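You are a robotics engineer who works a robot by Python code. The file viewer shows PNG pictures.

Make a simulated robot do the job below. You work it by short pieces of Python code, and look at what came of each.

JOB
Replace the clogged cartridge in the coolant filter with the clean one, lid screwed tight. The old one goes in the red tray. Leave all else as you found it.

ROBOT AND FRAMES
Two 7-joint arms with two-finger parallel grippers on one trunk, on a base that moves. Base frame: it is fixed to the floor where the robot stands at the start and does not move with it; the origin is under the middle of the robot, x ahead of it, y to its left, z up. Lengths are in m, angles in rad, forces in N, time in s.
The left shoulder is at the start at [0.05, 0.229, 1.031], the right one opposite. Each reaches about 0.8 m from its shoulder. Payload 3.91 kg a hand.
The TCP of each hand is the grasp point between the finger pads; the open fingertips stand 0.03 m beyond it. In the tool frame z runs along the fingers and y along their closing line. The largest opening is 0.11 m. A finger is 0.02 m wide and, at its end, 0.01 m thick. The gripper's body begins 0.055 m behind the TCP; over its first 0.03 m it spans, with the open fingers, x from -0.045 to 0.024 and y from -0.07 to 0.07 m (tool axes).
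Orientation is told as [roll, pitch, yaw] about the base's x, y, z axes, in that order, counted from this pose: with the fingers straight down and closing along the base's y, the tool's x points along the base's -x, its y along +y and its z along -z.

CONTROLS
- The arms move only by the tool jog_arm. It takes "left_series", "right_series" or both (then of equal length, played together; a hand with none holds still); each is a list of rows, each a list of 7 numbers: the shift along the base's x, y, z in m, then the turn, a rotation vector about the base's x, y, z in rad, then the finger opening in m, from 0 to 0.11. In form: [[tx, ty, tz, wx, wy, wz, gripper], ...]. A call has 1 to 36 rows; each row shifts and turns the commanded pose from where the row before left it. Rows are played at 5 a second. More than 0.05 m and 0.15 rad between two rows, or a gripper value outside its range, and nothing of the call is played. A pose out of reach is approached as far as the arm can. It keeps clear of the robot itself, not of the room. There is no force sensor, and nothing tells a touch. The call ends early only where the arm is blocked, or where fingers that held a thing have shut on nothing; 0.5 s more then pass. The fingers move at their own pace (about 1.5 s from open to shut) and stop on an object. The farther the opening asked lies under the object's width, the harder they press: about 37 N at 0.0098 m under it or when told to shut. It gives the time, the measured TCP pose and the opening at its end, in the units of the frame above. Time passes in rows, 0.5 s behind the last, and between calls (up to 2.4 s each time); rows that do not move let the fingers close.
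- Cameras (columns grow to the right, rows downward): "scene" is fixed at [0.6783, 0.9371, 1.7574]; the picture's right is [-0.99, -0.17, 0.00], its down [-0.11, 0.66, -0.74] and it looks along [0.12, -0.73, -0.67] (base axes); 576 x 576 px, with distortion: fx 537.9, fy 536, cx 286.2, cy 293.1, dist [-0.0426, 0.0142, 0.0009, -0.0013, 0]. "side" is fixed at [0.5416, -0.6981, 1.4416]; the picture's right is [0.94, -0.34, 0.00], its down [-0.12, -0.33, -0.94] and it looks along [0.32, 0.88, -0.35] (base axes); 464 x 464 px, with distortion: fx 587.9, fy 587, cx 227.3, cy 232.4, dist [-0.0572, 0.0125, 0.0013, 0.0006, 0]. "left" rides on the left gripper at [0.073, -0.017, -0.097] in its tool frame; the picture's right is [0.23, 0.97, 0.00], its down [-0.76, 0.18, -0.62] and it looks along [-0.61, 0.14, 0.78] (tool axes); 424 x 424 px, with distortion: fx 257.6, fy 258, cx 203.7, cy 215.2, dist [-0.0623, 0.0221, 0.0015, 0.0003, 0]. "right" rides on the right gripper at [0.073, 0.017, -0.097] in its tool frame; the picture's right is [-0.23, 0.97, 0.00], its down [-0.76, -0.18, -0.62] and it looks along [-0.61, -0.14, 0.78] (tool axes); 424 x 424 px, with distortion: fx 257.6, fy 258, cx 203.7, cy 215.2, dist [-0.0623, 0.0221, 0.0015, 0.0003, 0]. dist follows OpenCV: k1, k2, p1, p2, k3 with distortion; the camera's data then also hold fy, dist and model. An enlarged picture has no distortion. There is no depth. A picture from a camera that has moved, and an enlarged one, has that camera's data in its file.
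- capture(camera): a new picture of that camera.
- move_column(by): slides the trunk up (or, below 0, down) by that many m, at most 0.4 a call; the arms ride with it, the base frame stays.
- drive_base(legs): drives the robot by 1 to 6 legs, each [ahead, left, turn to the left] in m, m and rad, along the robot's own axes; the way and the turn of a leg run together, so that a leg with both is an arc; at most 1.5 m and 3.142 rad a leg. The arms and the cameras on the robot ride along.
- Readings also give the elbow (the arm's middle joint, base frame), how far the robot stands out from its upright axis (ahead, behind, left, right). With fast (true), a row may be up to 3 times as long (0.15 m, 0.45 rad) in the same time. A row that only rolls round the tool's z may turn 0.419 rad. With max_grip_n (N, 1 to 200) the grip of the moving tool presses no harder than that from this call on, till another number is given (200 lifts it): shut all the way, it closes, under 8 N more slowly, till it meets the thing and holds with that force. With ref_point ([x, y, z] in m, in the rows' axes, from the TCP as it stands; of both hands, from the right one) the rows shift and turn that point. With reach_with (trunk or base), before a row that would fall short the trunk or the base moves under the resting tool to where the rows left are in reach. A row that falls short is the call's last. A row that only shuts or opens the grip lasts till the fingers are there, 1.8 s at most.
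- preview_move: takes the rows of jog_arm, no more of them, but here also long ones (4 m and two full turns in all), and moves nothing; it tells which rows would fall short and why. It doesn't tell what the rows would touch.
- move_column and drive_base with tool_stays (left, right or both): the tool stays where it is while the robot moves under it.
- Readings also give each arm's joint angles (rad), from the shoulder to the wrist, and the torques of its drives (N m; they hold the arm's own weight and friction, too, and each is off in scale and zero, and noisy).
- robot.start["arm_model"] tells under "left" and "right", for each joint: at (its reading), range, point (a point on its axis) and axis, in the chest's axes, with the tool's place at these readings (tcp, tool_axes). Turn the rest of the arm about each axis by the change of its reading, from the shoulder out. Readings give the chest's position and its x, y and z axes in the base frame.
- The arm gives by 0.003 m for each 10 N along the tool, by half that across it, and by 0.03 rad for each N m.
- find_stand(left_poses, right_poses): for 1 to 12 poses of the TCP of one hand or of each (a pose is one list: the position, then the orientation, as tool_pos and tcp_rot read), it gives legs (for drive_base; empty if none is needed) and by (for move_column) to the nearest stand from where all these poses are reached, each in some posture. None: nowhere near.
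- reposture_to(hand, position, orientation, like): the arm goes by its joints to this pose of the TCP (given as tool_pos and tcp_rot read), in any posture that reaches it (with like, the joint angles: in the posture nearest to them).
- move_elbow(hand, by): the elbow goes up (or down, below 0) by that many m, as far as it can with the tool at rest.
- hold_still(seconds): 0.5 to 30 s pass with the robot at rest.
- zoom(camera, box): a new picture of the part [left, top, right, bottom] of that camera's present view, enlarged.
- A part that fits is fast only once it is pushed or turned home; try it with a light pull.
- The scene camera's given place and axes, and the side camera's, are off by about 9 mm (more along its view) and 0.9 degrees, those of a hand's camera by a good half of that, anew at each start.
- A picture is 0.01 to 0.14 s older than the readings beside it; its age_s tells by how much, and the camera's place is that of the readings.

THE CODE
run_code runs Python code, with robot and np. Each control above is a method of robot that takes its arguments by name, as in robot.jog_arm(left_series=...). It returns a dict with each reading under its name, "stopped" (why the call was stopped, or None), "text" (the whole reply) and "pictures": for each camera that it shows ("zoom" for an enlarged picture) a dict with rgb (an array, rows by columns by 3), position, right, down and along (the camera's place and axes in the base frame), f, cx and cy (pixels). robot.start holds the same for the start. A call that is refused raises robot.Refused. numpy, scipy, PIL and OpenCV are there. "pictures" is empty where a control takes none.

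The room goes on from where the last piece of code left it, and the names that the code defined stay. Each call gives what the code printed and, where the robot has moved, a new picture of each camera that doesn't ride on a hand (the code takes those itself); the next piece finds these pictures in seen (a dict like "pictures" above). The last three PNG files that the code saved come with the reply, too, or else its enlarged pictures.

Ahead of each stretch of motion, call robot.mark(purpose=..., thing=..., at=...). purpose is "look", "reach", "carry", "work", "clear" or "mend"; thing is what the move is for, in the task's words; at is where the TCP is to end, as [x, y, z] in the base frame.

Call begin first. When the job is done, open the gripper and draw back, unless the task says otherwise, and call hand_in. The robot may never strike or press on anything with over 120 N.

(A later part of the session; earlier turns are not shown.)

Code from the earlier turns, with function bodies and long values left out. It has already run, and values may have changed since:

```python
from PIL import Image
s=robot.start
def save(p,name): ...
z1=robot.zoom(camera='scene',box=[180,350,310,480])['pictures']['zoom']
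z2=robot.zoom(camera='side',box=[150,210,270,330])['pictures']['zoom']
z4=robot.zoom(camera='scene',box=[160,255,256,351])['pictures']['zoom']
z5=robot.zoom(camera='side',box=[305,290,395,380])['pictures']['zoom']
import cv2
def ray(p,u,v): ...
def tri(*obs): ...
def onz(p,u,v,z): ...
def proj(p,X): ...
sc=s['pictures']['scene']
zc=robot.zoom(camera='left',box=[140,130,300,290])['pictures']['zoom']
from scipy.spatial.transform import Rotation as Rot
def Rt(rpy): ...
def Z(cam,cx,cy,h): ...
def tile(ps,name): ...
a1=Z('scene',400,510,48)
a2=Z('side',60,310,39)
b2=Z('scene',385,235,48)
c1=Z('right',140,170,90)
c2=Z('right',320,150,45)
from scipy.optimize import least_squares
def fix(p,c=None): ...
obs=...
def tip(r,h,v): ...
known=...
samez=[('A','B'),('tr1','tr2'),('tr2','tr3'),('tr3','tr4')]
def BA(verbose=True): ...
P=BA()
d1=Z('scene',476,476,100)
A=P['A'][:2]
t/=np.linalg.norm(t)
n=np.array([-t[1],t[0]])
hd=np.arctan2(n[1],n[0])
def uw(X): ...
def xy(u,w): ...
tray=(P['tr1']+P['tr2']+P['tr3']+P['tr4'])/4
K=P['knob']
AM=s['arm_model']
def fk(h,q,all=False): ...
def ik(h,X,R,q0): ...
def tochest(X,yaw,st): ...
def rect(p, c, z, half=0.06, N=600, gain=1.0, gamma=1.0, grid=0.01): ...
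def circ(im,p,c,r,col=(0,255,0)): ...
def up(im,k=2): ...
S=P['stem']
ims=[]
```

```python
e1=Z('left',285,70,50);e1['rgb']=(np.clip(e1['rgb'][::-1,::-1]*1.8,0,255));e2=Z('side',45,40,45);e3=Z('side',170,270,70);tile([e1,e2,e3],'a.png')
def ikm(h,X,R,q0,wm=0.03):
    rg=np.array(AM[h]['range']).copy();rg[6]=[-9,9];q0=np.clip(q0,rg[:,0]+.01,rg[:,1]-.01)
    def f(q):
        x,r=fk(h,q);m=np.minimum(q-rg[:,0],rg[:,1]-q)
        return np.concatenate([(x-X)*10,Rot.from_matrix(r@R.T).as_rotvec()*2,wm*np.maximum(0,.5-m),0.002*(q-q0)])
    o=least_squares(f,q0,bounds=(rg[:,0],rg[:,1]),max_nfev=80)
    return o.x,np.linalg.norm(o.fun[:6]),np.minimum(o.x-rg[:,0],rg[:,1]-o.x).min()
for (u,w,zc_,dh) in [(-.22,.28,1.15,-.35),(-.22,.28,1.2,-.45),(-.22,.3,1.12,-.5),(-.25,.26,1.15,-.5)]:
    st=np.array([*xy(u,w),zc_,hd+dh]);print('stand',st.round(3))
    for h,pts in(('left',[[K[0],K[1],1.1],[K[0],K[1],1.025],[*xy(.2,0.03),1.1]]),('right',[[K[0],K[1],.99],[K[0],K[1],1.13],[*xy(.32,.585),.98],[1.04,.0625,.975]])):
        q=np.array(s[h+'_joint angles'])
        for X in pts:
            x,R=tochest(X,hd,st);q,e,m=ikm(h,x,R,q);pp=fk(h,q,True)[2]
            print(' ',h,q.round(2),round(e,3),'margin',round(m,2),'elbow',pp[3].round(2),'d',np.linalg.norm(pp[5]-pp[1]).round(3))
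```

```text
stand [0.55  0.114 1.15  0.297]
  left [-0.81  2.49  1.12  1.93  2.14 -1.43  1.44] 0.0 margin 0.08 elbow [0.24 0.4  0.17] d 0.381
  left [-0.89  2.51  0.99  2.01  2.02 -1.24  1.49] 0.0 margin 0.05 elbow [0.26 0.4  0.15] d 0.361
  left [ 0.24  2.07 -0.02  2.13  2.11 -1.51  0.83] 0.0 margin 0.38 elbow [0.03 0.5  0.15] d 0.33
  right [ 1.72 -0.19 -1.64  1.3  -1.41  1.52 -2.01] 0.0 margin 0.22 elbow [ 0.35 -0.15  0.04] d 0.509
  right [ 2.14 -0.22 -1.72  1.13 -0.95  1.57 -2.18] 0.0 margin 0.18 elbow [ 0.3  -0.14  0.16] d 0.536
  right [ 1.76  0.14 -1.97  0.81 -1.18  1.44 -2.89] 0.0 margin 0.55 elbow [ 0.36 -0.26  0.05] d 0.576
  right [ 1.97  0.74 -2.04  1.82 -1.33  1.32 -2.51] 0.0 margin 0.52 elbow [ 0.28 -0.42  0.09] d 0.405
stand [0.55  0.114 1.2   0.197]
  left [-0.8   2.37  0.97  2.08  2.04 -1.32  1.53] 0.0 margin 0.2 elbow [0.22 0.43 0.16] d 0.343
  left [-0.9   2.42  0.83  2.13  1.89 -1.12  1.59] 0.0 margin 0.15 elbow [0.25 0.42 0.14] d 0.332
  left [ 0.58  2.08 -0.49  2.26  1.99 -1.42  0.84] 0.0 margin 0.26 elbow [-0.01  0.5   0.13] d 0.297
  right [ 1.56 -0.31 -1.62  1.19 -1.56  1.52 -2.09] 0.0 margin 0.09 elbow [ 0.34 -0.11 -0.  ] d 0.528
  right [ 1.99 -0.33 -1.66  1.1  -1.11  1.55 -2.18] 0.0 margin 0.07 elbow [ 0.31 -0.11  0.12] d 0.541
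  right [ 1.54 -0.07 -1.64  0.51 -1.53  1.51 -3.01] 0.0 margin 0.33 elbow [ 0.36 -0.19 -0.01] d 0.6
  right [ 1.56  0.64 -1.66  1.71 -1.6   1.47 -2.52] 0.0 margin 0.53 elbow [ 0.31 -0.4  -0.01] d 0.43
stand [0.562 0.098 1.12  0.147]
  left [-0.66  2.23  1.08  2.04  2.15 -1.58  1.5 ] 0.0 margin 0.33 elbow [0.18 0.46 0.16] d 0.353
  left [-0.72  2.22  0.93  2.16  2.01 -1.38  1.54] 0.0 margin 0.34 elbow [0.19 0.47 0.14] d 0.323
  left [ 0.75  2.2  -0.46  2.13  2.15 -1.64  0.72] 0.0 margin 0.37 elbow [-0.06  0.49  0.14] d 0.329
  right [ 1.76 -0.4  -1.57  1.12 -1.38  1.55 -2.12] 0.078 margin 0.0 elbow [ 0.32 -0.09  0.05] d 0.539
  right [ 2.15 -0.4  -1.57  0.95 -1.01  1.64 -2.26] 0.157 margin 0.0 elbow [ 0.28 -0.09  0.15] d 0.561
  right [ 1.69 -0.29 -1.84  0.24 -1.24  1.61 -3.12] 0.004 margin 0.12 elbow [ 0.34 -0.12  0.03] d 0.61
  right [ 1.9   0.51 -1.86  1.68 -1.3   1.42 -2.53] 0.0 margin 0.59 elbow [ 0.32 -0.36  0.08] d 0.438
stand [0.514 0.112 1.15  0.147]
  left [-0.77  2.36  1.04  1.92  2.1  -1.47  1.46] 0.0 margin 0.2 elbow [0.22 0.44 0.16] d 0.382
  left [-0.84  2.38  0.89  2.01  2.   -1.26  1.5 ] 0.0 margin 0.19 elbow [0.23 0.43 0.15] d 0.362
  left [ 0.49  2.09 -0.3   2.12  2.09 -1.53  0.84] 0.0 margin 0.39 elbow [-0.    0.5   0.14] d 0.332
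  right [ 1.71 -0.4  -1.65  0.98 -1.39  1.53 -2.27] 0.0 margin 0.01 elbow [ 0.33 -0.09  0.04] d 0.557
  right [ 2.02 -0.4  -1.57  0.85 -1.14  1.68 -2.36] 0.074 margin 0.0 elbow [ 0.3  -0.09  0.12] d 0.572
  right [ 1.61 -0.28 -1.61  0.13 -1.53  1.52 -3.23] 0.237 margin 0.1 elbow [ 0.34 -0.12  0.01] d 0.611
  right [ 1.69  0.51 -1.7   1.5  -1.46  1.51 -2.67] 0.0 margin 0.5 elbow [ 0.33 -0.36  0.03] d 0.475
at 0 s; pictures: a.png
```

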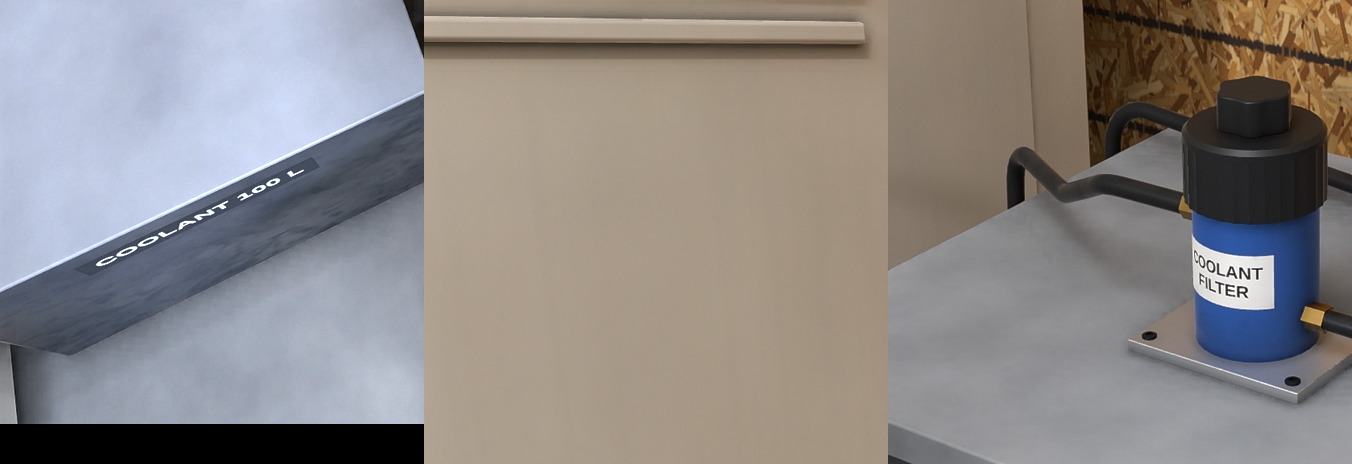

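```python
def show(r,h='right'):
    print('t',r['t'],'stop',r['stopped'],'pos',r[h+'_tool_pos'],'rot',r[h+'_tcp_rot'],'w',r[h+'_width'])
    print('  q',r[h+'_joint angles'],'tau',r[h+'_joint torques'],'elbow',r[h+'_elbow'],'chest',r['chest position'])
th=hd+0.1;G=xy(-.265,.205)
r0=np.array(s['robot x, y, heading']);dth=th-r0[2]
al=Rot.from_euler('z',-(r0[2]+dth/2)).apply([*(G-r0[:2]),0])[:2]/(np.sin(dth/2)/(dth/2))
print(G,al,dth)
end=np.array([*G,0])+Rot.from_euler('z',th).apply([.413,-.041,1.232])
robot.mark(purpose='reach',thing='filter lid',at=[float(v) for v in end])
r=robot.move_column(by=0.18,tool_stays='right');show(r);print(r['stands out'])
if r['stopped'] is None:
    r=robot.drive_base(legs=[[float(al[0]),float(al[1]),float(dth)]]);print(r['text'])
    h1=robot.capture(camera='right')['pictures']['right'];h1['cam']='right';save(h1,'h.png');r1=r
```

```text
[0.46909219 0.14636495] [ 0.50050818 -0.03393369] 0.7497839338758325
t 3.2 stop None pos [0.4143, -0.0417, 1.2315] rot [0.0, -0.001, -0.001] w 0.11
  q [2.388, 0.295, -1.96, 1.566, -0.796, 1.51, -2.053] tau [12.16, 1.46, 4.0, -5.4, 0.11, 0.05, 0.0] elbow [0.2639, -0.3016, 1.4258] chest [0.0011, 0.0006, 1.2088]
[0.481, 0.295, 0.501, 0.368]
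t: 6.6
left_tool_pos: [0.5246, 0.7335, 1.3366]
left_tcp_rot: [0.001, 0.0, 0.763]
left_width: 0.1103
left_joint angles: [-0.407, 2.4, 0.679, 1.222, 2.264, -1.885, 0.218]
left_joint torques: [14.53, 7.14, 3.78, -3.76, 0.05, -0.09, 0.11]
left_elbow: [0.2934, 0.5736, 1.4224]
right_tool_pos: [0.8034, 0.4106, 1.2319]
right_tcp_rot: [-0.001, -0.001, 0.763]
right_width: 0.11
right_joint angles: [2.389, 0.293, -1.958, 1.564, -0.796, 1.511, -2.054]
right_joint torques: [11.83, 1.75, 4.26, -5.35, 0.07, 0.03, 0.06]
right_elbow: [0.8738, 0.1143, 1.4281]
trunk travel left (down, up): [-0.43, 0.073]
robot x, y, heading: [0.4755, 0.1525, 0.763]
stands out: [0.481, 0.295, 0.501, 0.368]
chest position: [0.4753, 0.1543, 1.2096]
chest axes: [[0.7225, 0.6914, -0.0002], [-0.6914, 0.7225, 0.0001], [0.0002, 0.0001, 1.0]]
at 7 s; pictures: scene, side, h.png
```

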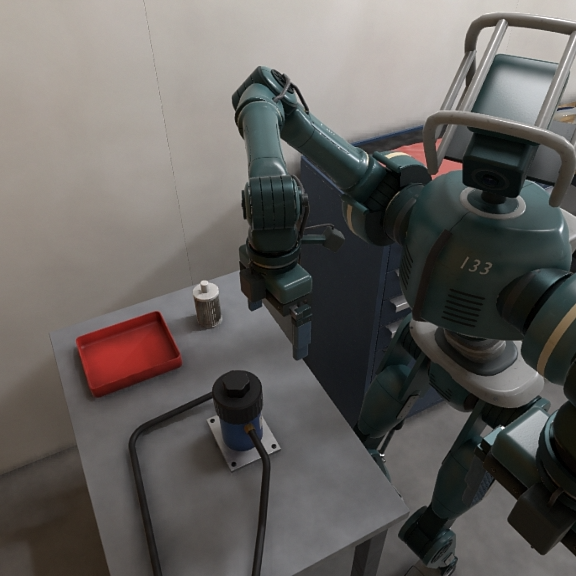

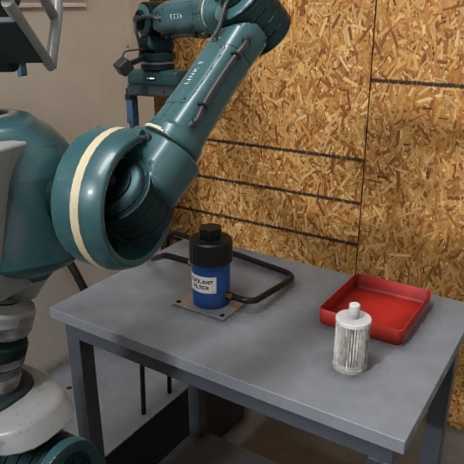

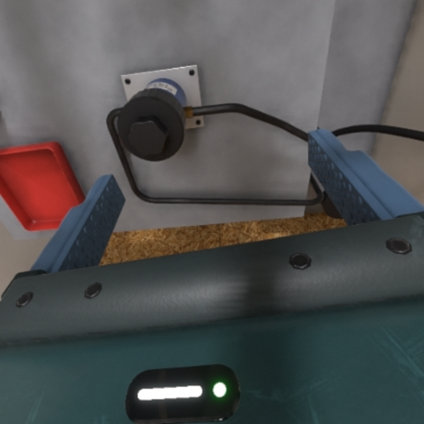

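```python
g1=Z('right',160,112,55);g1b=dict(g1);g1b['rgb']=up((np.clip(g1['rgb']/255.,0,1)**.6*255).astype('uint8'));save(g1b,'a.png')
g2=Z('scene',295,325,48);g3=Z('side',135,110,39);tile([g2,g3],'b.png')
print(proj(fix(g1),K)*2,proj(fix(g1),P['bolt1'])*2)
print(proj(fix(g2),tip(r1,'right',[0,.064,.03])),proj(fix(g2),tip(r1,'right',[0,-.055,.03])))
g4=Z('right',70,190,70);tile([g4],'c.png')
print(proj(fix(g4),[P['tr1'],P['tr4'],P['tr3']]))
```

```text
[[306.53902488 582.2817638 ]] [[636.18966386  83.10325285]]
[[308.73117481 480.60420423]] [[ 42.10108793 187.7410802 ]]
[[145.22963555  76.6413915 ]
 [265.45475185 302.79915979]
 [ 75.76754051 319.60059697]]
at 7 s; pictures: a.png, b.png, c.png
```

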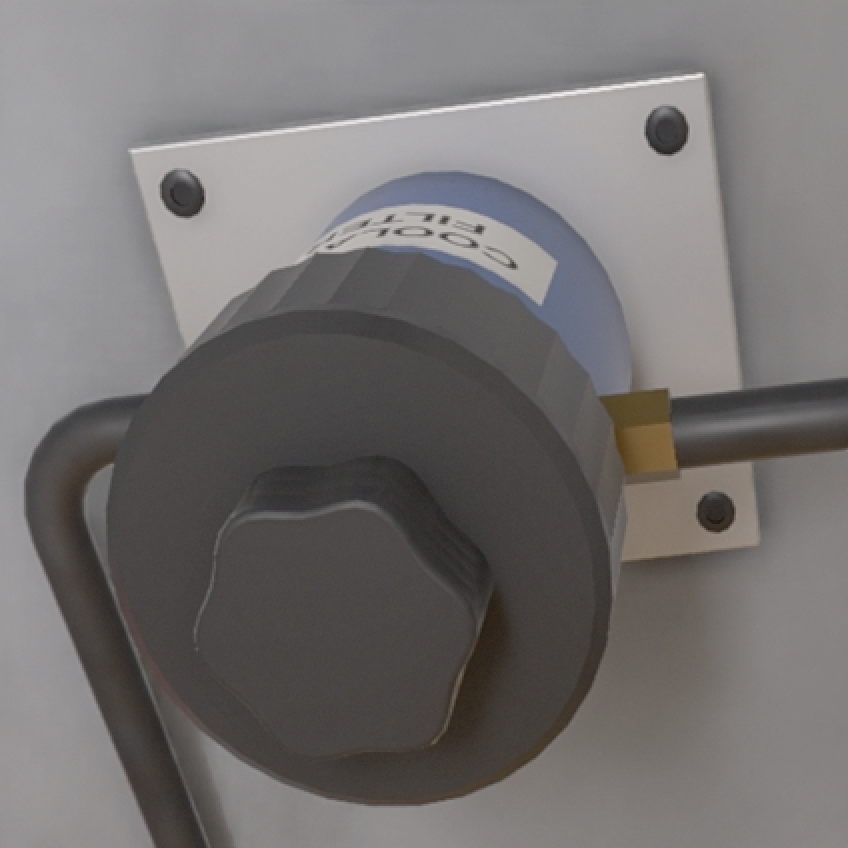

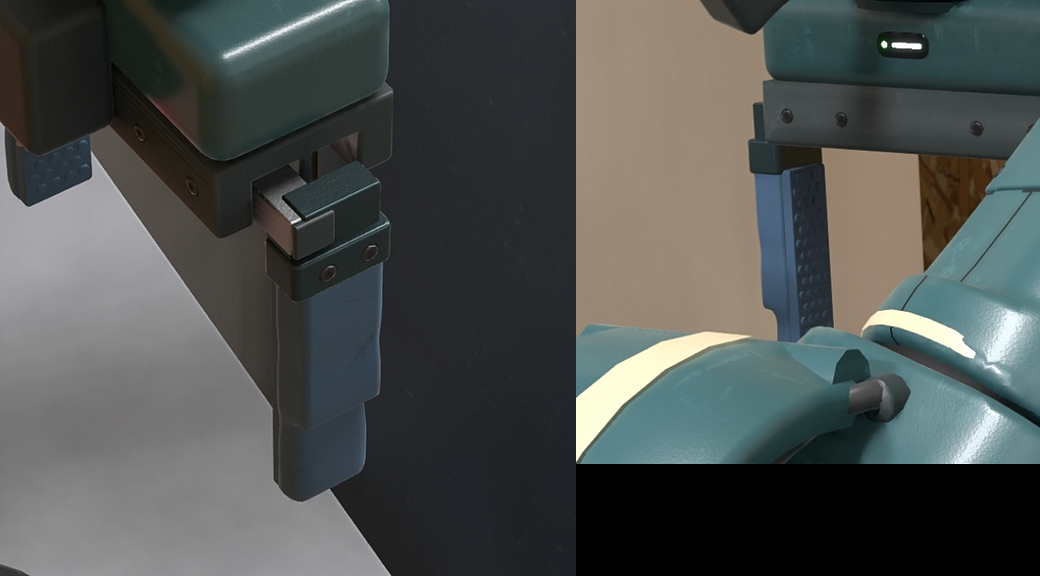

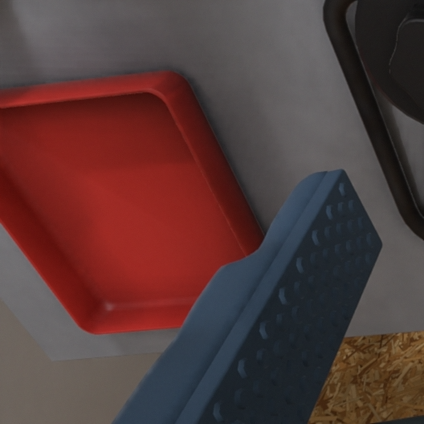

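```python
known=[(p,u,v,X,18) for p,u,v,X,sg in known[:4]]
known+=[(g2,329,490,tip(r1,'right',[0,.063,.03]),5),(g2,59,192,tip(r1,'right',[0,-.055,.03]),5)]
# finger corners in the hand camera, expressed through the camera's own given pose
CAMt=np.array([.073,.017,-.097])
def camtool(p,r):
    return tip(r,'right',[0,0,0]),Rt(r['right_tcp_rot'])
known+=[(c1,150,224,tip(s,'right',[.01,-.055,.03]),4),(c1,185,283,tip(s,'right',[-.01,-.055,.03]),4),(c2,155,131,tip(s,'right',[.01,.055,.03]),8),(c2,152,284,tip(s,'right',[-.01,.055,.03]),8)]
obs['bolt1']=[(z1,415,423),(z2,111,352),(zc,77,338,7),(g1,666/2,130/2)]
obs['A']=[(a1,344,292),(a2,747-576,217),(zc,261,85,8)]
obs['cab']=[(b2,755-464,262),(c1,245,353,7)]
obs['knob']=[(z1,248,133),(z2,234,65),(g1,337/2,631/2)]
obs['pc1']=[(z1,444,434),(z2,86,360),(g1,704/2,74/2)]
obs['bolt2']=[(z1,238,504),(g1,716/2,512/2)]
obs['bolt3']=[(z2,279,405),(g1,181/2,193/2)]
obs['pc2']=[(z1,227,541),(g1,758/2,545/2)]
obs['pc3']=[(z2,284,422),(g1,130/2,151/2)]
obs['C']=[(sc,50,333,1),(g4,50,360,3)]
samez+=[('bolt1','bolt2'),('bolt1','bolt3'),('pc1','pc2'),('pc1','pc3'),('A','C')]
P=BA();K=P['knob'];print((P['bolt2']+P['bolt3'])/2)
Image.fromarray(rect(g1,K,K[2],gain=2.5)).save('a.png')
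R=Rt(r1['right_tcp_rot']);print(R.T@(g1['position']-r1['right_tool_pos']),Rt(s['right_tcp_rot']).T@(c1['position']-s['right_tool_pos']))
yaw0=np.radians(7-240)
d=np.array([K[0],K[1],1.075])-r1['right_tool_pos'];dy=yaw0-.763;print(d,dy)
print(robot.preview_move(right_series=[[*(d/33),0,0,dy/33,.07]]*33)['text'])
```

```text
res tr2 scene [-2.8 -4. ]
  known scene [4.4 1.3]
  known scene [3.7 0.6]
  known scene [1.2 2.6]
  known scene [ 0.2 -3. ]
  known scene [-7.1 -8.6]
  known scene [-0.1  1.2]
  known right [ 3.6 -2. ]
  known right [1.2 2.4]
  known right [ 0.9 -0.7]
  known right [0.1 0.8]
scene [-0.0069 -0.0036 -0.0153  0.0046 -0.0159  0.0085]
side [-0.0021  0.0021  0.0149  0.     -0.0056 -0.001 ]
left [ 0.0006  0.0035  0.0008 -0.006   0.0011  0.0001]
right [-0.0005  0.0064 -0.0011 -0.0011 -0.0077 -0.0061]
knob [0.8877 0.3745 1.0249] [0.0012 0.001  0.002 ]
stem [1.0425 0.0703 0.9721] [0.0024 0.0023 0.0022]
ctop [1.0426 0.0703 0.9466] [0.0024 0.0023 0.0023]
bolt1 [0.8215 0.3925 0.8599] [0.0013 0.0013 0.0028]
pc1 [0.8082 0.3943 0.8567] [0.0013 0.0013 0.0028]
A [0.5609 0.4764 0.8487] [0.0015 0.0015 0.0029]
B [ 1.0183 -0.1284  0.8486] [0.003  0.0031 0.003 ]
cab [ 0.6432 -0.2025  0.9687] [0.0024 0.0068 0.0054]
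tr1 [1.0642 0.2217 0.8861] [0.0026 0.0023 0.0028]
tr2 [1.1613 0.0916 0.8857] [0.0033 0.0027 0.0028]
tr3 [1.3155 0.2082 0.8857] [0.0041 0.0027 0.0029]
tr4 [1.2176 0.3376 0.8857] [0.0034 0.0023 0.0029]
bolt2 [0.8883 0.4434 0.86  ] [0.0016 0.0014 0.0028]
bolt3 [0.8879 0.3052 0.8598] [0.0016 0.0017 0.0028]
pc2 [0.8903 0.4581 0.8562] [0.0016 0.0014 0.0028]
pc3 [0.8865 0.2922 0.8567] [0.0016 0.0017 0.0028]
C [1.414  0.1726 0.8488] [0.0058 0.0037 0.003 ]
cost 22.44058090562571
[0.88814348 0.37431966 0.85992905]
[ 0.07284241  0.01651677 -0.09718946] [ 0.07301983  0.01542689 -0.09567307]
[ 0.08429324 -0.03606703 -0.1569    ] -4.829617157146788
every row is in reach
at 7 s; pictures: scene, side, a.png
```

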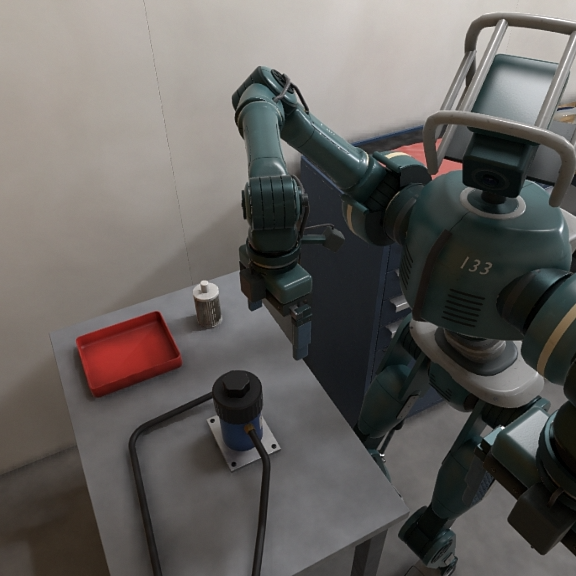

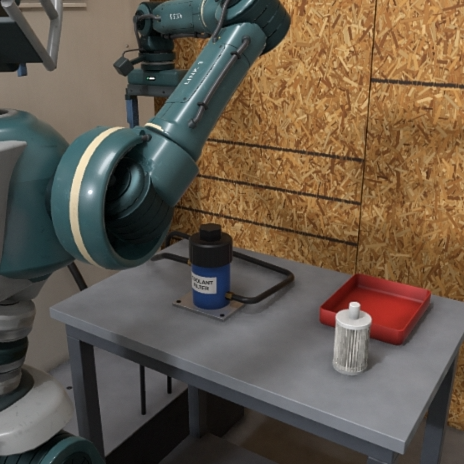

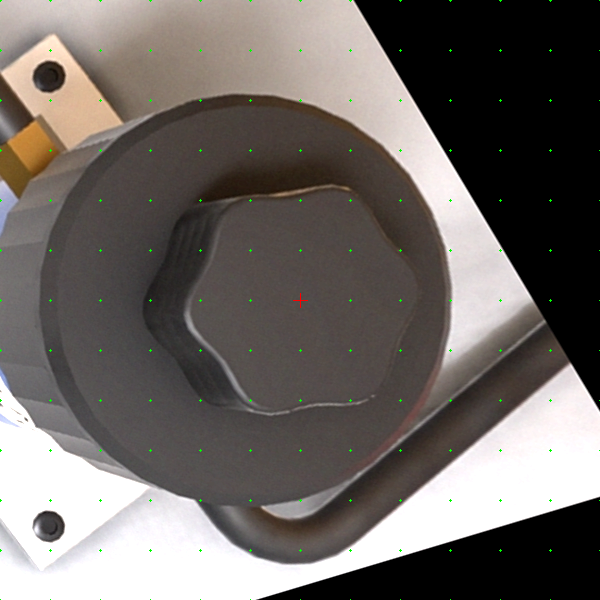

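```python
cmd=np.array([*r1['right_tool_pos'],0.763]);grip=0.11;log=[]
def play(poses,grips=None,**kw):
    global cmd,grip,r
    poses=np.array(poses,float);n_=len(poses)
    if grips is None:grips=[grip]*n_
    elif np.isscalar(grips):grips=[grips]*n_
    D=np.diff(np.vstack([cmd,poses]),axis=0)
    rows=[[float(d[0]),float(d[1]),float(d[2]),0.,0.,float(d[3]),float(g)] for d,g in zip(D,grips)]
    r=robot.jog_arm(right_series=rows,**kw)
    cmd=poses[-1].copy();grip=grips[-1];log.append((cmd.copy(),r))
    show(r);ey=(r['right_tcp_rot'][2]-cmd[3]+np.pi)%(2*np.pi)-np.pi
    print('  cmd',cmd.round(4),'err',(np.array(r['right_tool_pos'])-cmd[:3]).round(4),round(ey,3))
    if r['stopped']:print(r['text'])
    return r
def ease(n_):
    x=np.arange(1,n_+1)/n_;return x*x*(3-2*x)
def line(to,n_,fr=None):
    fr=cmd if fr is None else np.array(fr);return fr+np.outer(ease(n_),np.array(to)-fr)
def cap(c='right'):
    p=robot.capture(camera=c)['pictures'][c];p['cam']=c;return p
def mark(p,thing,at):robot.mark(purpose=p,thing=thing,at=[float(v) for v in at[:3]])
mark('reach','filter lid',[K[0],K[1],1.034])
T=line([K[0],K[1],1.075,yaw0],33);T[:,3]=cmd[3]+(yaw0-cmd[3])*np.arange(1,34)/33
play(T,list(np.linspace(.11,.07,11)[1:])+[.07]*23);r2=r
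h2=cap();k1=Z('scene',237,365,48);k2=Z('side',210,222,39);k3=Z('right',215,130,100)
tile([k1,k2],'a.png');tile([h2,k3,{'rgb':rect(k3,K,K[2],gain=2.5)}],'b.png')
```

```text
t 13.5 stop None pos [0.8878, 0.3757, 1.0755] rot [-0.002, -0.002, 2.213] w 0.0702
  q [2.232, 0.45, -2.264, 1.773, -1.016, 1.154, 2.683] tau [12.07, -1.5, 4.6, -4.22, 0.0, -0.13, 0.08] elbow [0.92, 0.098, 1.3775] chest [0.4756, 0.1545, 1.2099]
  cmd [ 0.8877  0.3745  1.075  -4.0666] err [0.0001 0.0012 0.0005] -0.004
at 14 s; pictures: scene, side, a.png, b.png
```

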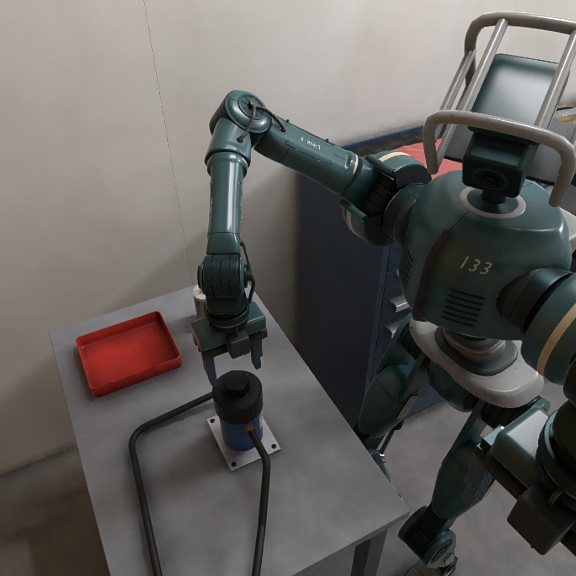

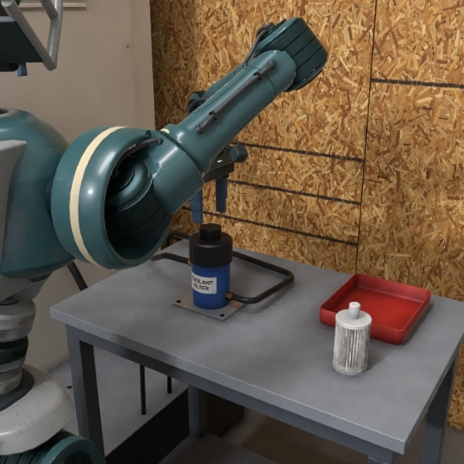

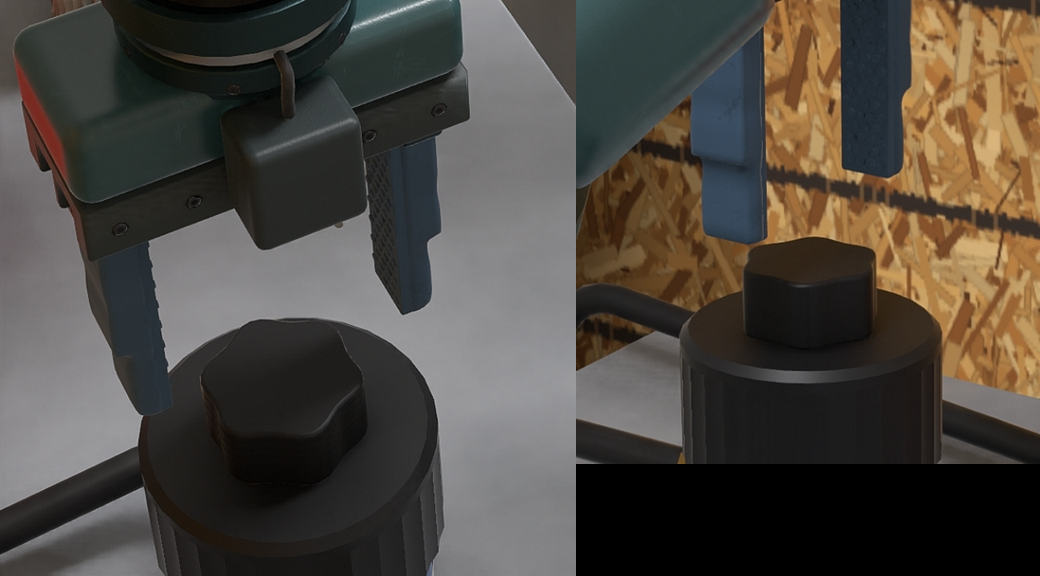

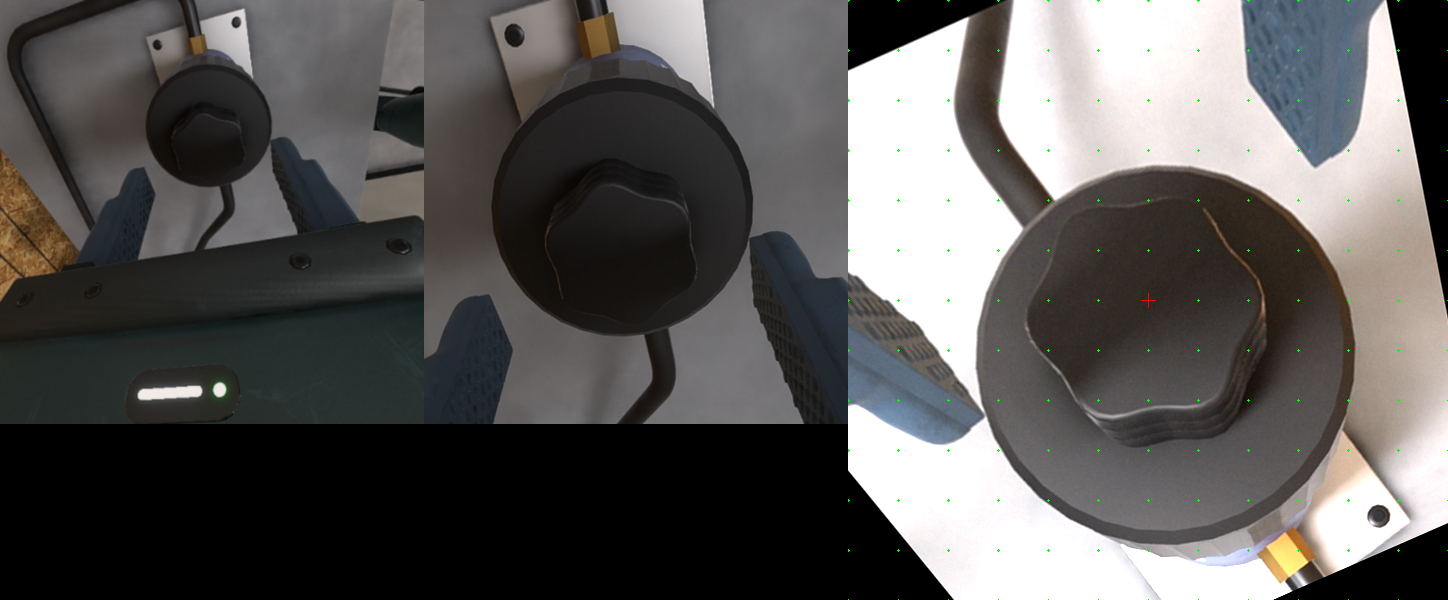

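```python
w=.0351
known+=[(k2,842-576,169,tip(r2,'right',[-.01,-w,.03]),3),(k2,889-576,178,tip(r2,'right',[.01,-w,.03]),3),(k2,767-576,241,tip(r2,'right',[.01,w,.03]),3),
 (k1,375,273,tip(r2,'right',[.01,w,.03]),4),(k1,402,316,tip(r2,'right',[-.01,w,.03]),4),(k1,172,408,tip(r2,'right',[-.01,-w,.03]),4)]
kk=proj(fix(k3),K+[-.0004,-.0014,0])[0]
obs['knob']+=[(k3,*kk)]
obs['bolt3']+=[(h2,157,45,1)] if False else []
print(proj(fix(h2),[P['bolt3'],P['bolt1'],P['bolt2']]))
obs['bolt3']+=[(h2,236,22,1)]
obs['bolt4']=[(z1,144,311),(k3,514-424,35)];samez+=[('bolt1','bolt4')]
P=BA();K=P['knob'];print((P['bolt2']+P['bolt3'])/2,(P['bolt1']+P['bolt4'])/2)
R=Rt(r2['right_tcp_rot']);print(R.T@(k3['position']-r2['right_tool_pos']))
```

```text
[[234.54122949  23.02653996]
 [249.45424792 126.95483915]
 [184.43975253 141.72731862]]
  res tr2 scene [-2.8 -3.8]
  known scene [5.  3.7]
  known scene [4.9 2.5]
  known scene [3.9 4.1]
  known scene [ 3.9 -1.3]
  known scene [-5.5 -8.1]
  known scene [0.5 1.5]
  known right [ 5.8 -2.5]
  known right [3.1 1.9]
  known right [ 3.7 -0.9]
  known right [2.8 0.5]
  known side [-1.1 -0.2]
  known side [-0.3  1.1]
  known side [ 2.9 -3.4]
  known scene [-3.7  0.2]
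  known scene [-2.8  3.7]
  known scene [ 1.8 -0. ]
scene [-0.0083 -0.0018 -0.0136  0.007  -0.0146  0.008 ]
side [-0.0009  0.0011  0.0155 -0.0009 -0.006   0.0005]
left [ 0.0003  0.0037  0.0009 -0.0062  0.0005  0.0001]
right [-0.0007  0.0067 -0.0013  0.0005 -0.0092 -0.007 ]
knob [0.8878 0.3736 1.0249] [0.0004 0.0004 0.0007]
stem [1.0422 0.0693 0.9724] [0.0013 0.0014 0.0009]
ctop [1.0423 0.0692 0.947 ] [0.0013 0.0014 0.0009]
bolt1 [0.8214 0.3914 0.8604] [0.0006 0.0007 0.0011]
pc1 [0.8082 0.3931 0.8572] [0.0006 0.0007 0.0011]
A [0.5614 0.4755 0.8496] [0.0012 0.0012 0.0012]
B [ 1.0177 -0.1294  0.8495] [0.0018 0.0021 0.0013]
cab [ 0.6432 -0.2038  0.9694] [0.0021 0.0067 0.0051]
tr1 [1.0638 0.2205 0.8863] [0.0015 0.0016 0.0013]
tr2 [1.1608 0.0904 0.8859] [0.0019 0.0019 0.0013]
tr3 [1.3146 0.2068 0.8858] [0.0022 0.0019 0.0013]
tr4 [1.2169 0.3362 0.8858] [0.0018 0.0017 0.0014]
bolt2 [0.8882 0.4422 0.8605] [0.0007 0.0008 0.0012]
bolt3 [0.8879 0.3039 0.8604] [0.0007 0.0007 0.0011]
pc2 [0.8902 0.4569 0.8567] [0.0007 0.0008 0.0013]
pc3 [0.8864 0.291  0.8573] [0.0008 0.0008 0.0012]
C [1.4127 0.1715 0.8497] [0.0034 0.0027 0.0014]
bolt4 [0.9546 0.3545 0.8604] [0.0007 0.0007 0.0012]
cost 26.47900440240484
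[0.88805687 0.37309646 0.86043111] [0.88802875 0.37292675 0.86043675]
[ 0.07325212  0.0181528  -0.09598319]
at 14 s; pictures: none, as the robot has not moved
```

```python
F=np.array([0.8879,0.3727]);ZL=1.034
play(line([*F,ZL,yaw0],5))
play([cmd,cmd],0.0)
def views(sy=365,dy=228):
    global v1,v2,v3
    v1=Z('scene',237,sy,48);v2=Z('side',210,dy,39);v3=cap();tile([v1,v2,v3],'a.png')
views(380,236);lid0=(v1,v2,v3)
```

```text
t 15.0 stop None pos [0.8859, 0.3722, 1.0344] rot [0.0, -0.003, 2.219] w 0.0702
  q [2.166, 0.438, -2.306, 1.798, -1.084, 1.065, 2.716] tau [13.02, -0.45, 3.74, -3.47, -0.05, -0.05, -0.01] elbow [0.9309, 0.1087, 1.3598] chest [0.4757, 0.1545, 1.2099]
  cmd [ 0.8879  0.3727  1.034  -4.0666] err [-0.002  -0.0005  0.0004] 0.002
t 16.6 stop None pos [0.8879, 0.3743, 1.0344] rot [-0.001, -0.003, 2.217] w 0.0433
  q [2.166, 0.438, -2.306, 1.796, -1.086, 1.063, 2.716] tau [12.81, -0.55, 4.85, -2.27, 0.55, 0.57, 0.04] elbow [0.9271, 0.1063, 1.3599] chest [0.4761, 0.155, 1.2099]
  cmd [ 0.8879  0.3727  1.034  -4.0666] err [0.     0.0016 0.0004] 0.0
at 17 s; pictures: scene, side, a.png
```

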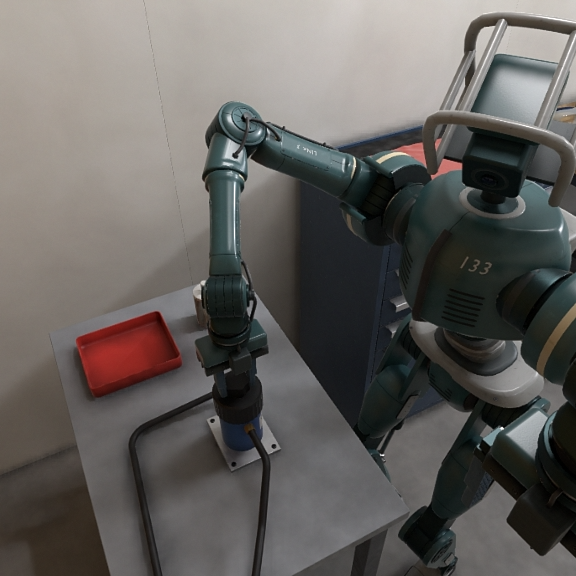

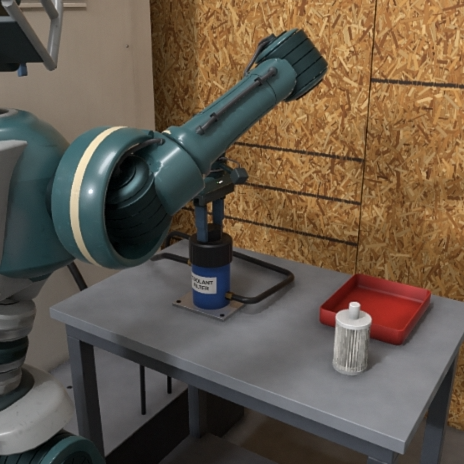

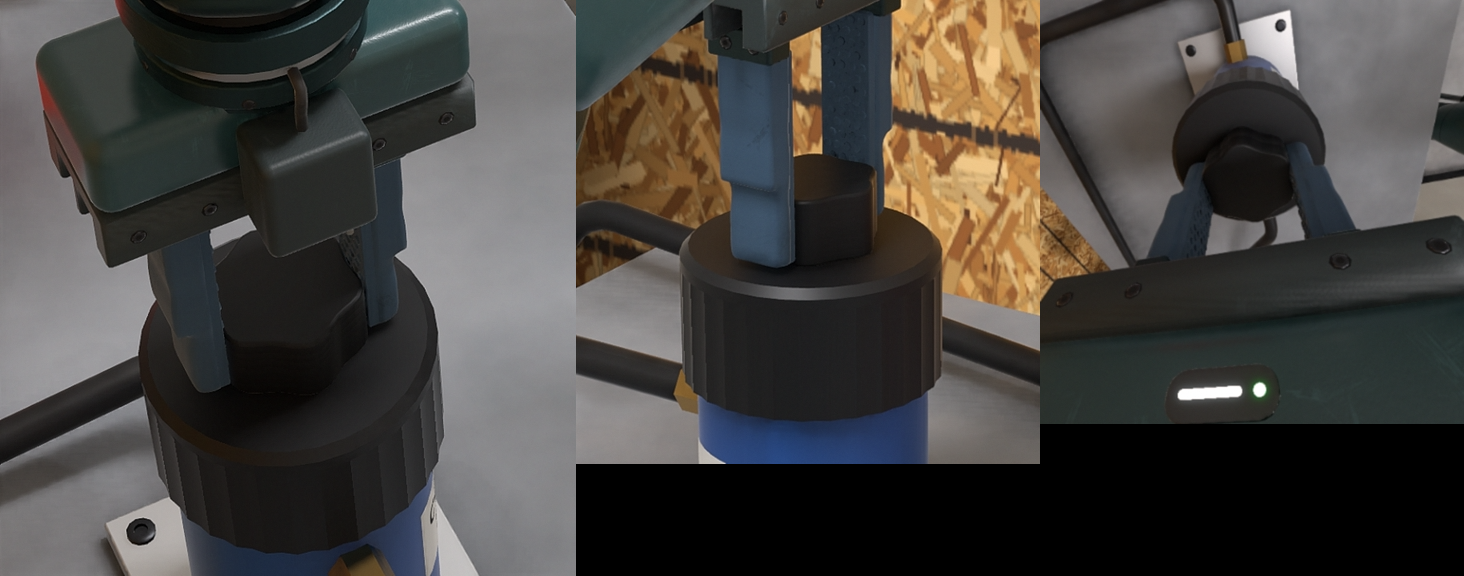

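```python
mark('work','filter lid',[*F,ZL])
def roll(steps):
    T=np.tile(cmd,(len(steps),1));T[:,3]+=np.cumsum(steps);return T
def jac(q):
    x0,R0_=fk('right',q);J=np.zeros((6,7))
    for i in range(7):
        qq=np.array(q,float);qq[i]+=1e-5;x,R=fk('right',qq)
        J[:3,i]=(x-x0)/1e-5;J[3:,i]=Rot.from_matrix(R@np.linalg.inv(R0_)).as_rotvec()/1e-5
    return J
def wrench(r,ref):
    J=jac(r['right_joint angles']);d=np.array(r['right_joint torques'])-ref['right_joint torques']
    W=np.array([1,1,1,1,5,5,5.]);f=np.linalg.lstsq(J.T*W[:,None],d*W,rcond=None)[0]
    C=np.array(r['chest axes']).T;return np.concatenate([C@f[:3],C@f[3:]]).round(2)
def skirt(p):
    im=p['rgb'].astype(float);b=(im[...,2]-im[...,0])[:,215:260].mean(1)
    i=np.where(b[300:]>30)[0][0]+300;return i-(b[i]-30)/(b[i]-b[i-1])
ref=log[-2][1];print(wrench(r,ref),skirt(v2))
play(roll([.08,.14,.22,.3,.35,.35,.35,.3]));print(wrench(r,ref))
views(380,236);print(skirt(v2))
```

```text
[-3.18 -2.08  2.7  -0.34 -0.06 -0.04] 421.184
t 18.7 stop None pos [0.8888, 0.3733, 1.0348] rot [-0.001, -0.003, -1.976] w 0.0433
  q [1.988, 0.55, -2.056, 1.791, -1.262, 1.258, 0.702] tau [11.38, -1.29, 5.03, -1.6, 0.31, -0.13, -0.02] elbow [0.955, 0.094, 1.3126] chest [0.4741, 0.1529, 1.2093]
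  cmd [ 0.8879  0.3727  1.034  -1.9766] err [0.0009 0.0006 0.0008] 0.001
[-5.29 -2.2  -1.37  0.4  -0.57  0.02]
418.7696737044146
at 19 s; pictures: scene, side, a.png
```

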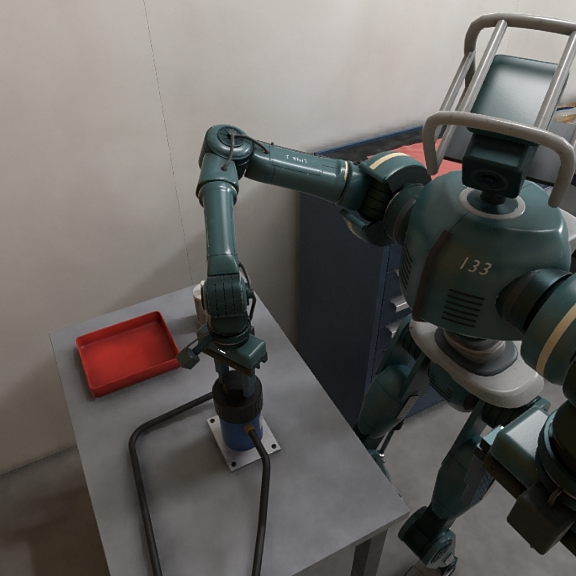

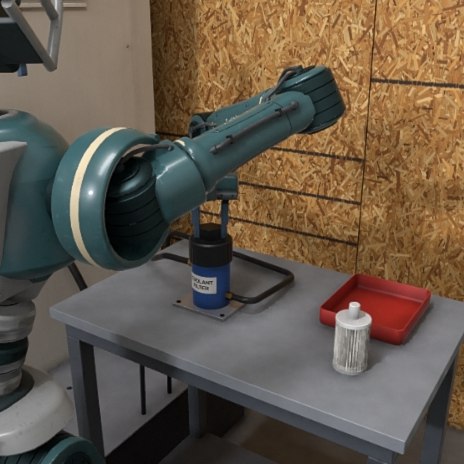

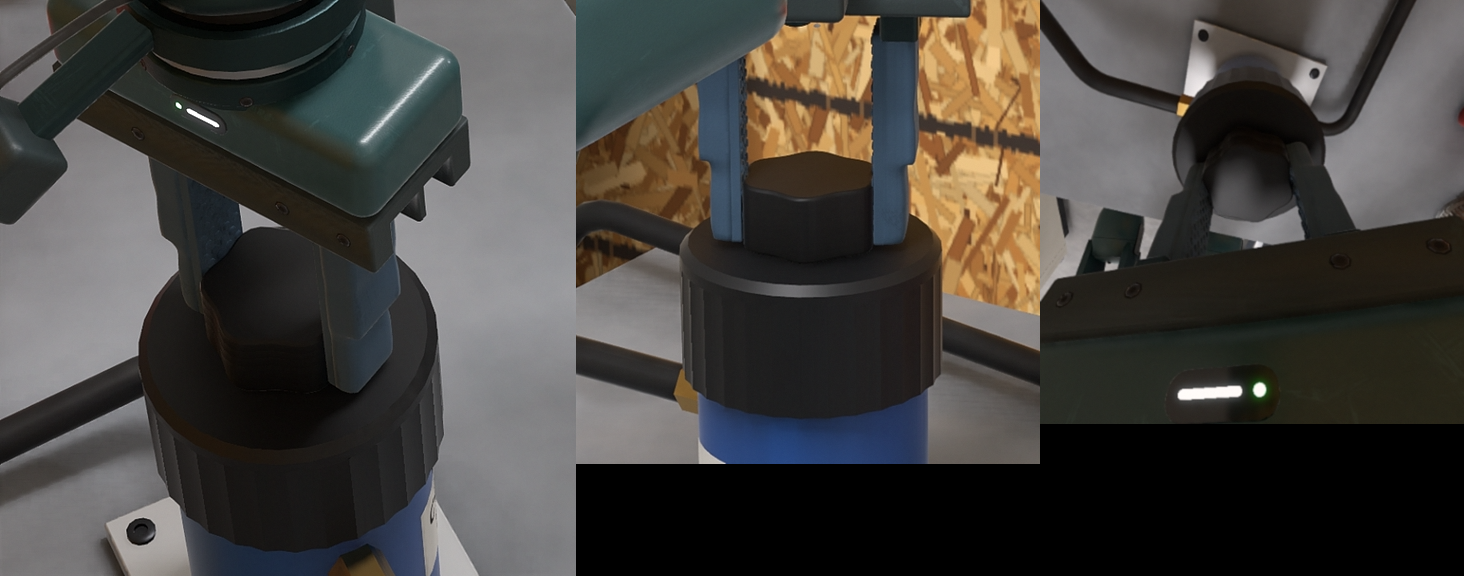

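```python
T=roll([.14,.28]+[.38]*8+[.14,.08]);T[:,2]+=.0018;T[-2:,2]+=.0022;T[-1,2]+=.0015
T[:,0]+=.0005;T[:,1]+=.0003
D=np.diff(np.vstack([cmd,T]),axis=0)
pv=robot.preview_move(right_series=[[*d[:3],0,0,d[3],0] for d in D.tolist()])['text'];print(pv)
if pv.startswith('every'):
    play(T);print(wrench(r,ref))
    views(380,236);print(skirt(v2))
```

```text
every row is in reach
t 21.4 stop None pos [0.8884, 0.3744, 1.0367] rot [-0.001, -0.004, 1.706] w 0.0433
  q [1.792, 0.613, -1.801, 1.796, -1.419, 1.429, -2.932] tau [15.62, 1.34, 7.13, -1.86, 0.07, 0.85, -0.03] elbow [0.97, 0.0867, 1.2639] chest [0.4753, 0.1552, 1.2118]
  cmd [0.8884 0.373  1.0395 1.7034] err [ 0.      0.0014 -0.0028] 0.003
[ -3.02 -12.07   9.9    1.42  -0.72   0.02]
414.74320241691845
at 21 s; pictures: scene, side, a.png
```

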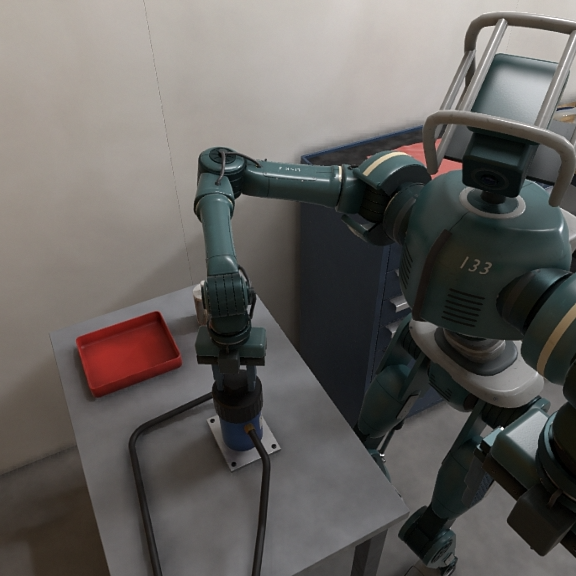

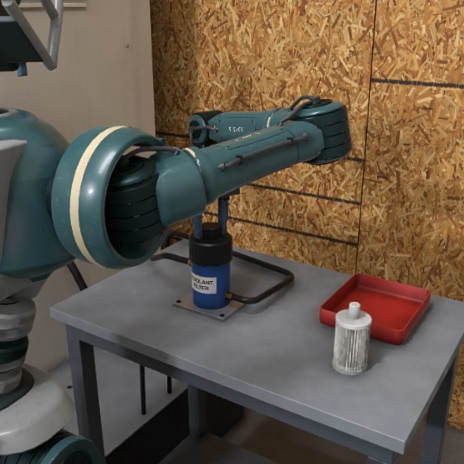

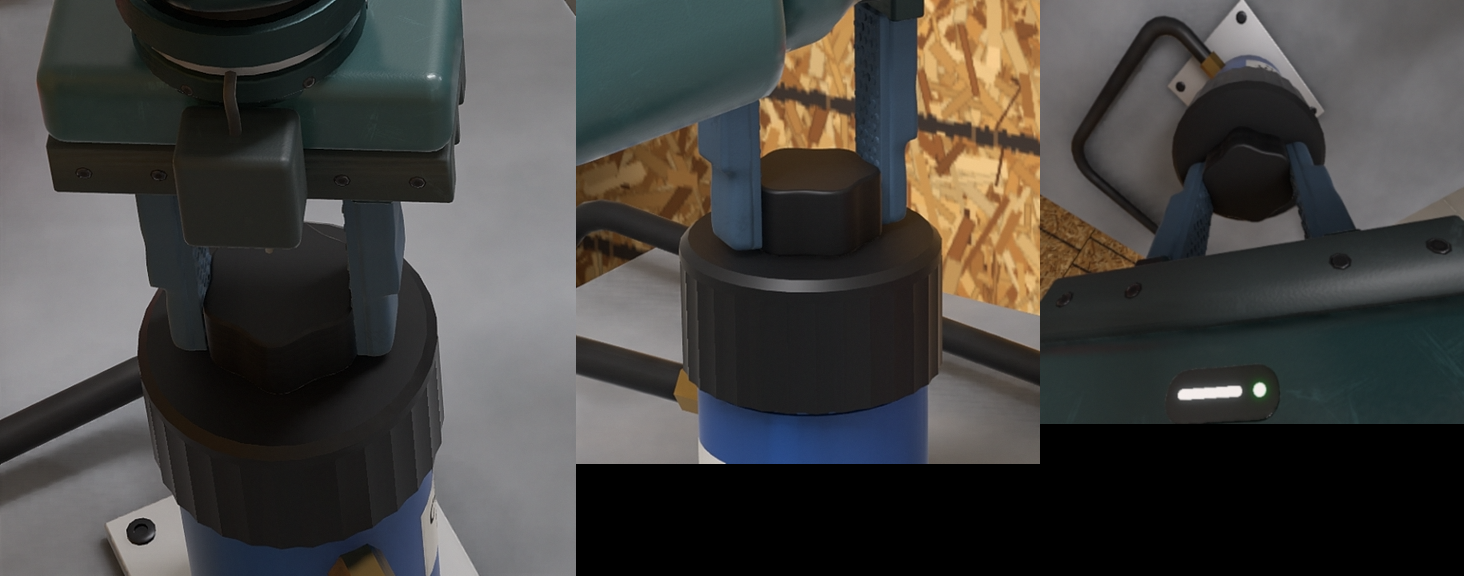

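```python
mark('reach','filter lid',[*F,1.037])
c0=cmd.copy();c0[2]=1.037;c0[:2]=[0.8884,0.3734]
st=np.array([.2]+[.403]*12+[.2]);st*=5*np.pi/3/st.sum()
T=np.tile(c0,(len(st),1));T[:,3]-=np.cumsum(st)
T=np.vstack([c0,c0,T,T[-1]]);g=[0,.066]+[.066]*len(st)+[0]
play(T,g);print(wrench(r,ref))
views(380,236);print(skirt(v2))
```

```text
t 26.5 stop None pos [0.888, 0.3742, 1.0367] rot [-0.001, -0.004, 2.743] w 0.0433
  q [2.112, 0.48, -2.22, 1.789, -1.143, 1.134, 2.217] tau [14.2, -1.23, 5.69, -3.92, -0.15, -0.6, 0.06] elbow [0.941, 0.1048, 1.3466] chest [0.4746, 0.1534, 1.21]
  cmd [ 0.8884  0.3734  1.037  -3.5326] err [-0.0004  0.0008 -0.0003] -0.008
[-2.05  3.45  2.43 -0.08 -0.38 -0.07]
414.7831325301205
at 27 s; pictures: scene, side, a.png
```

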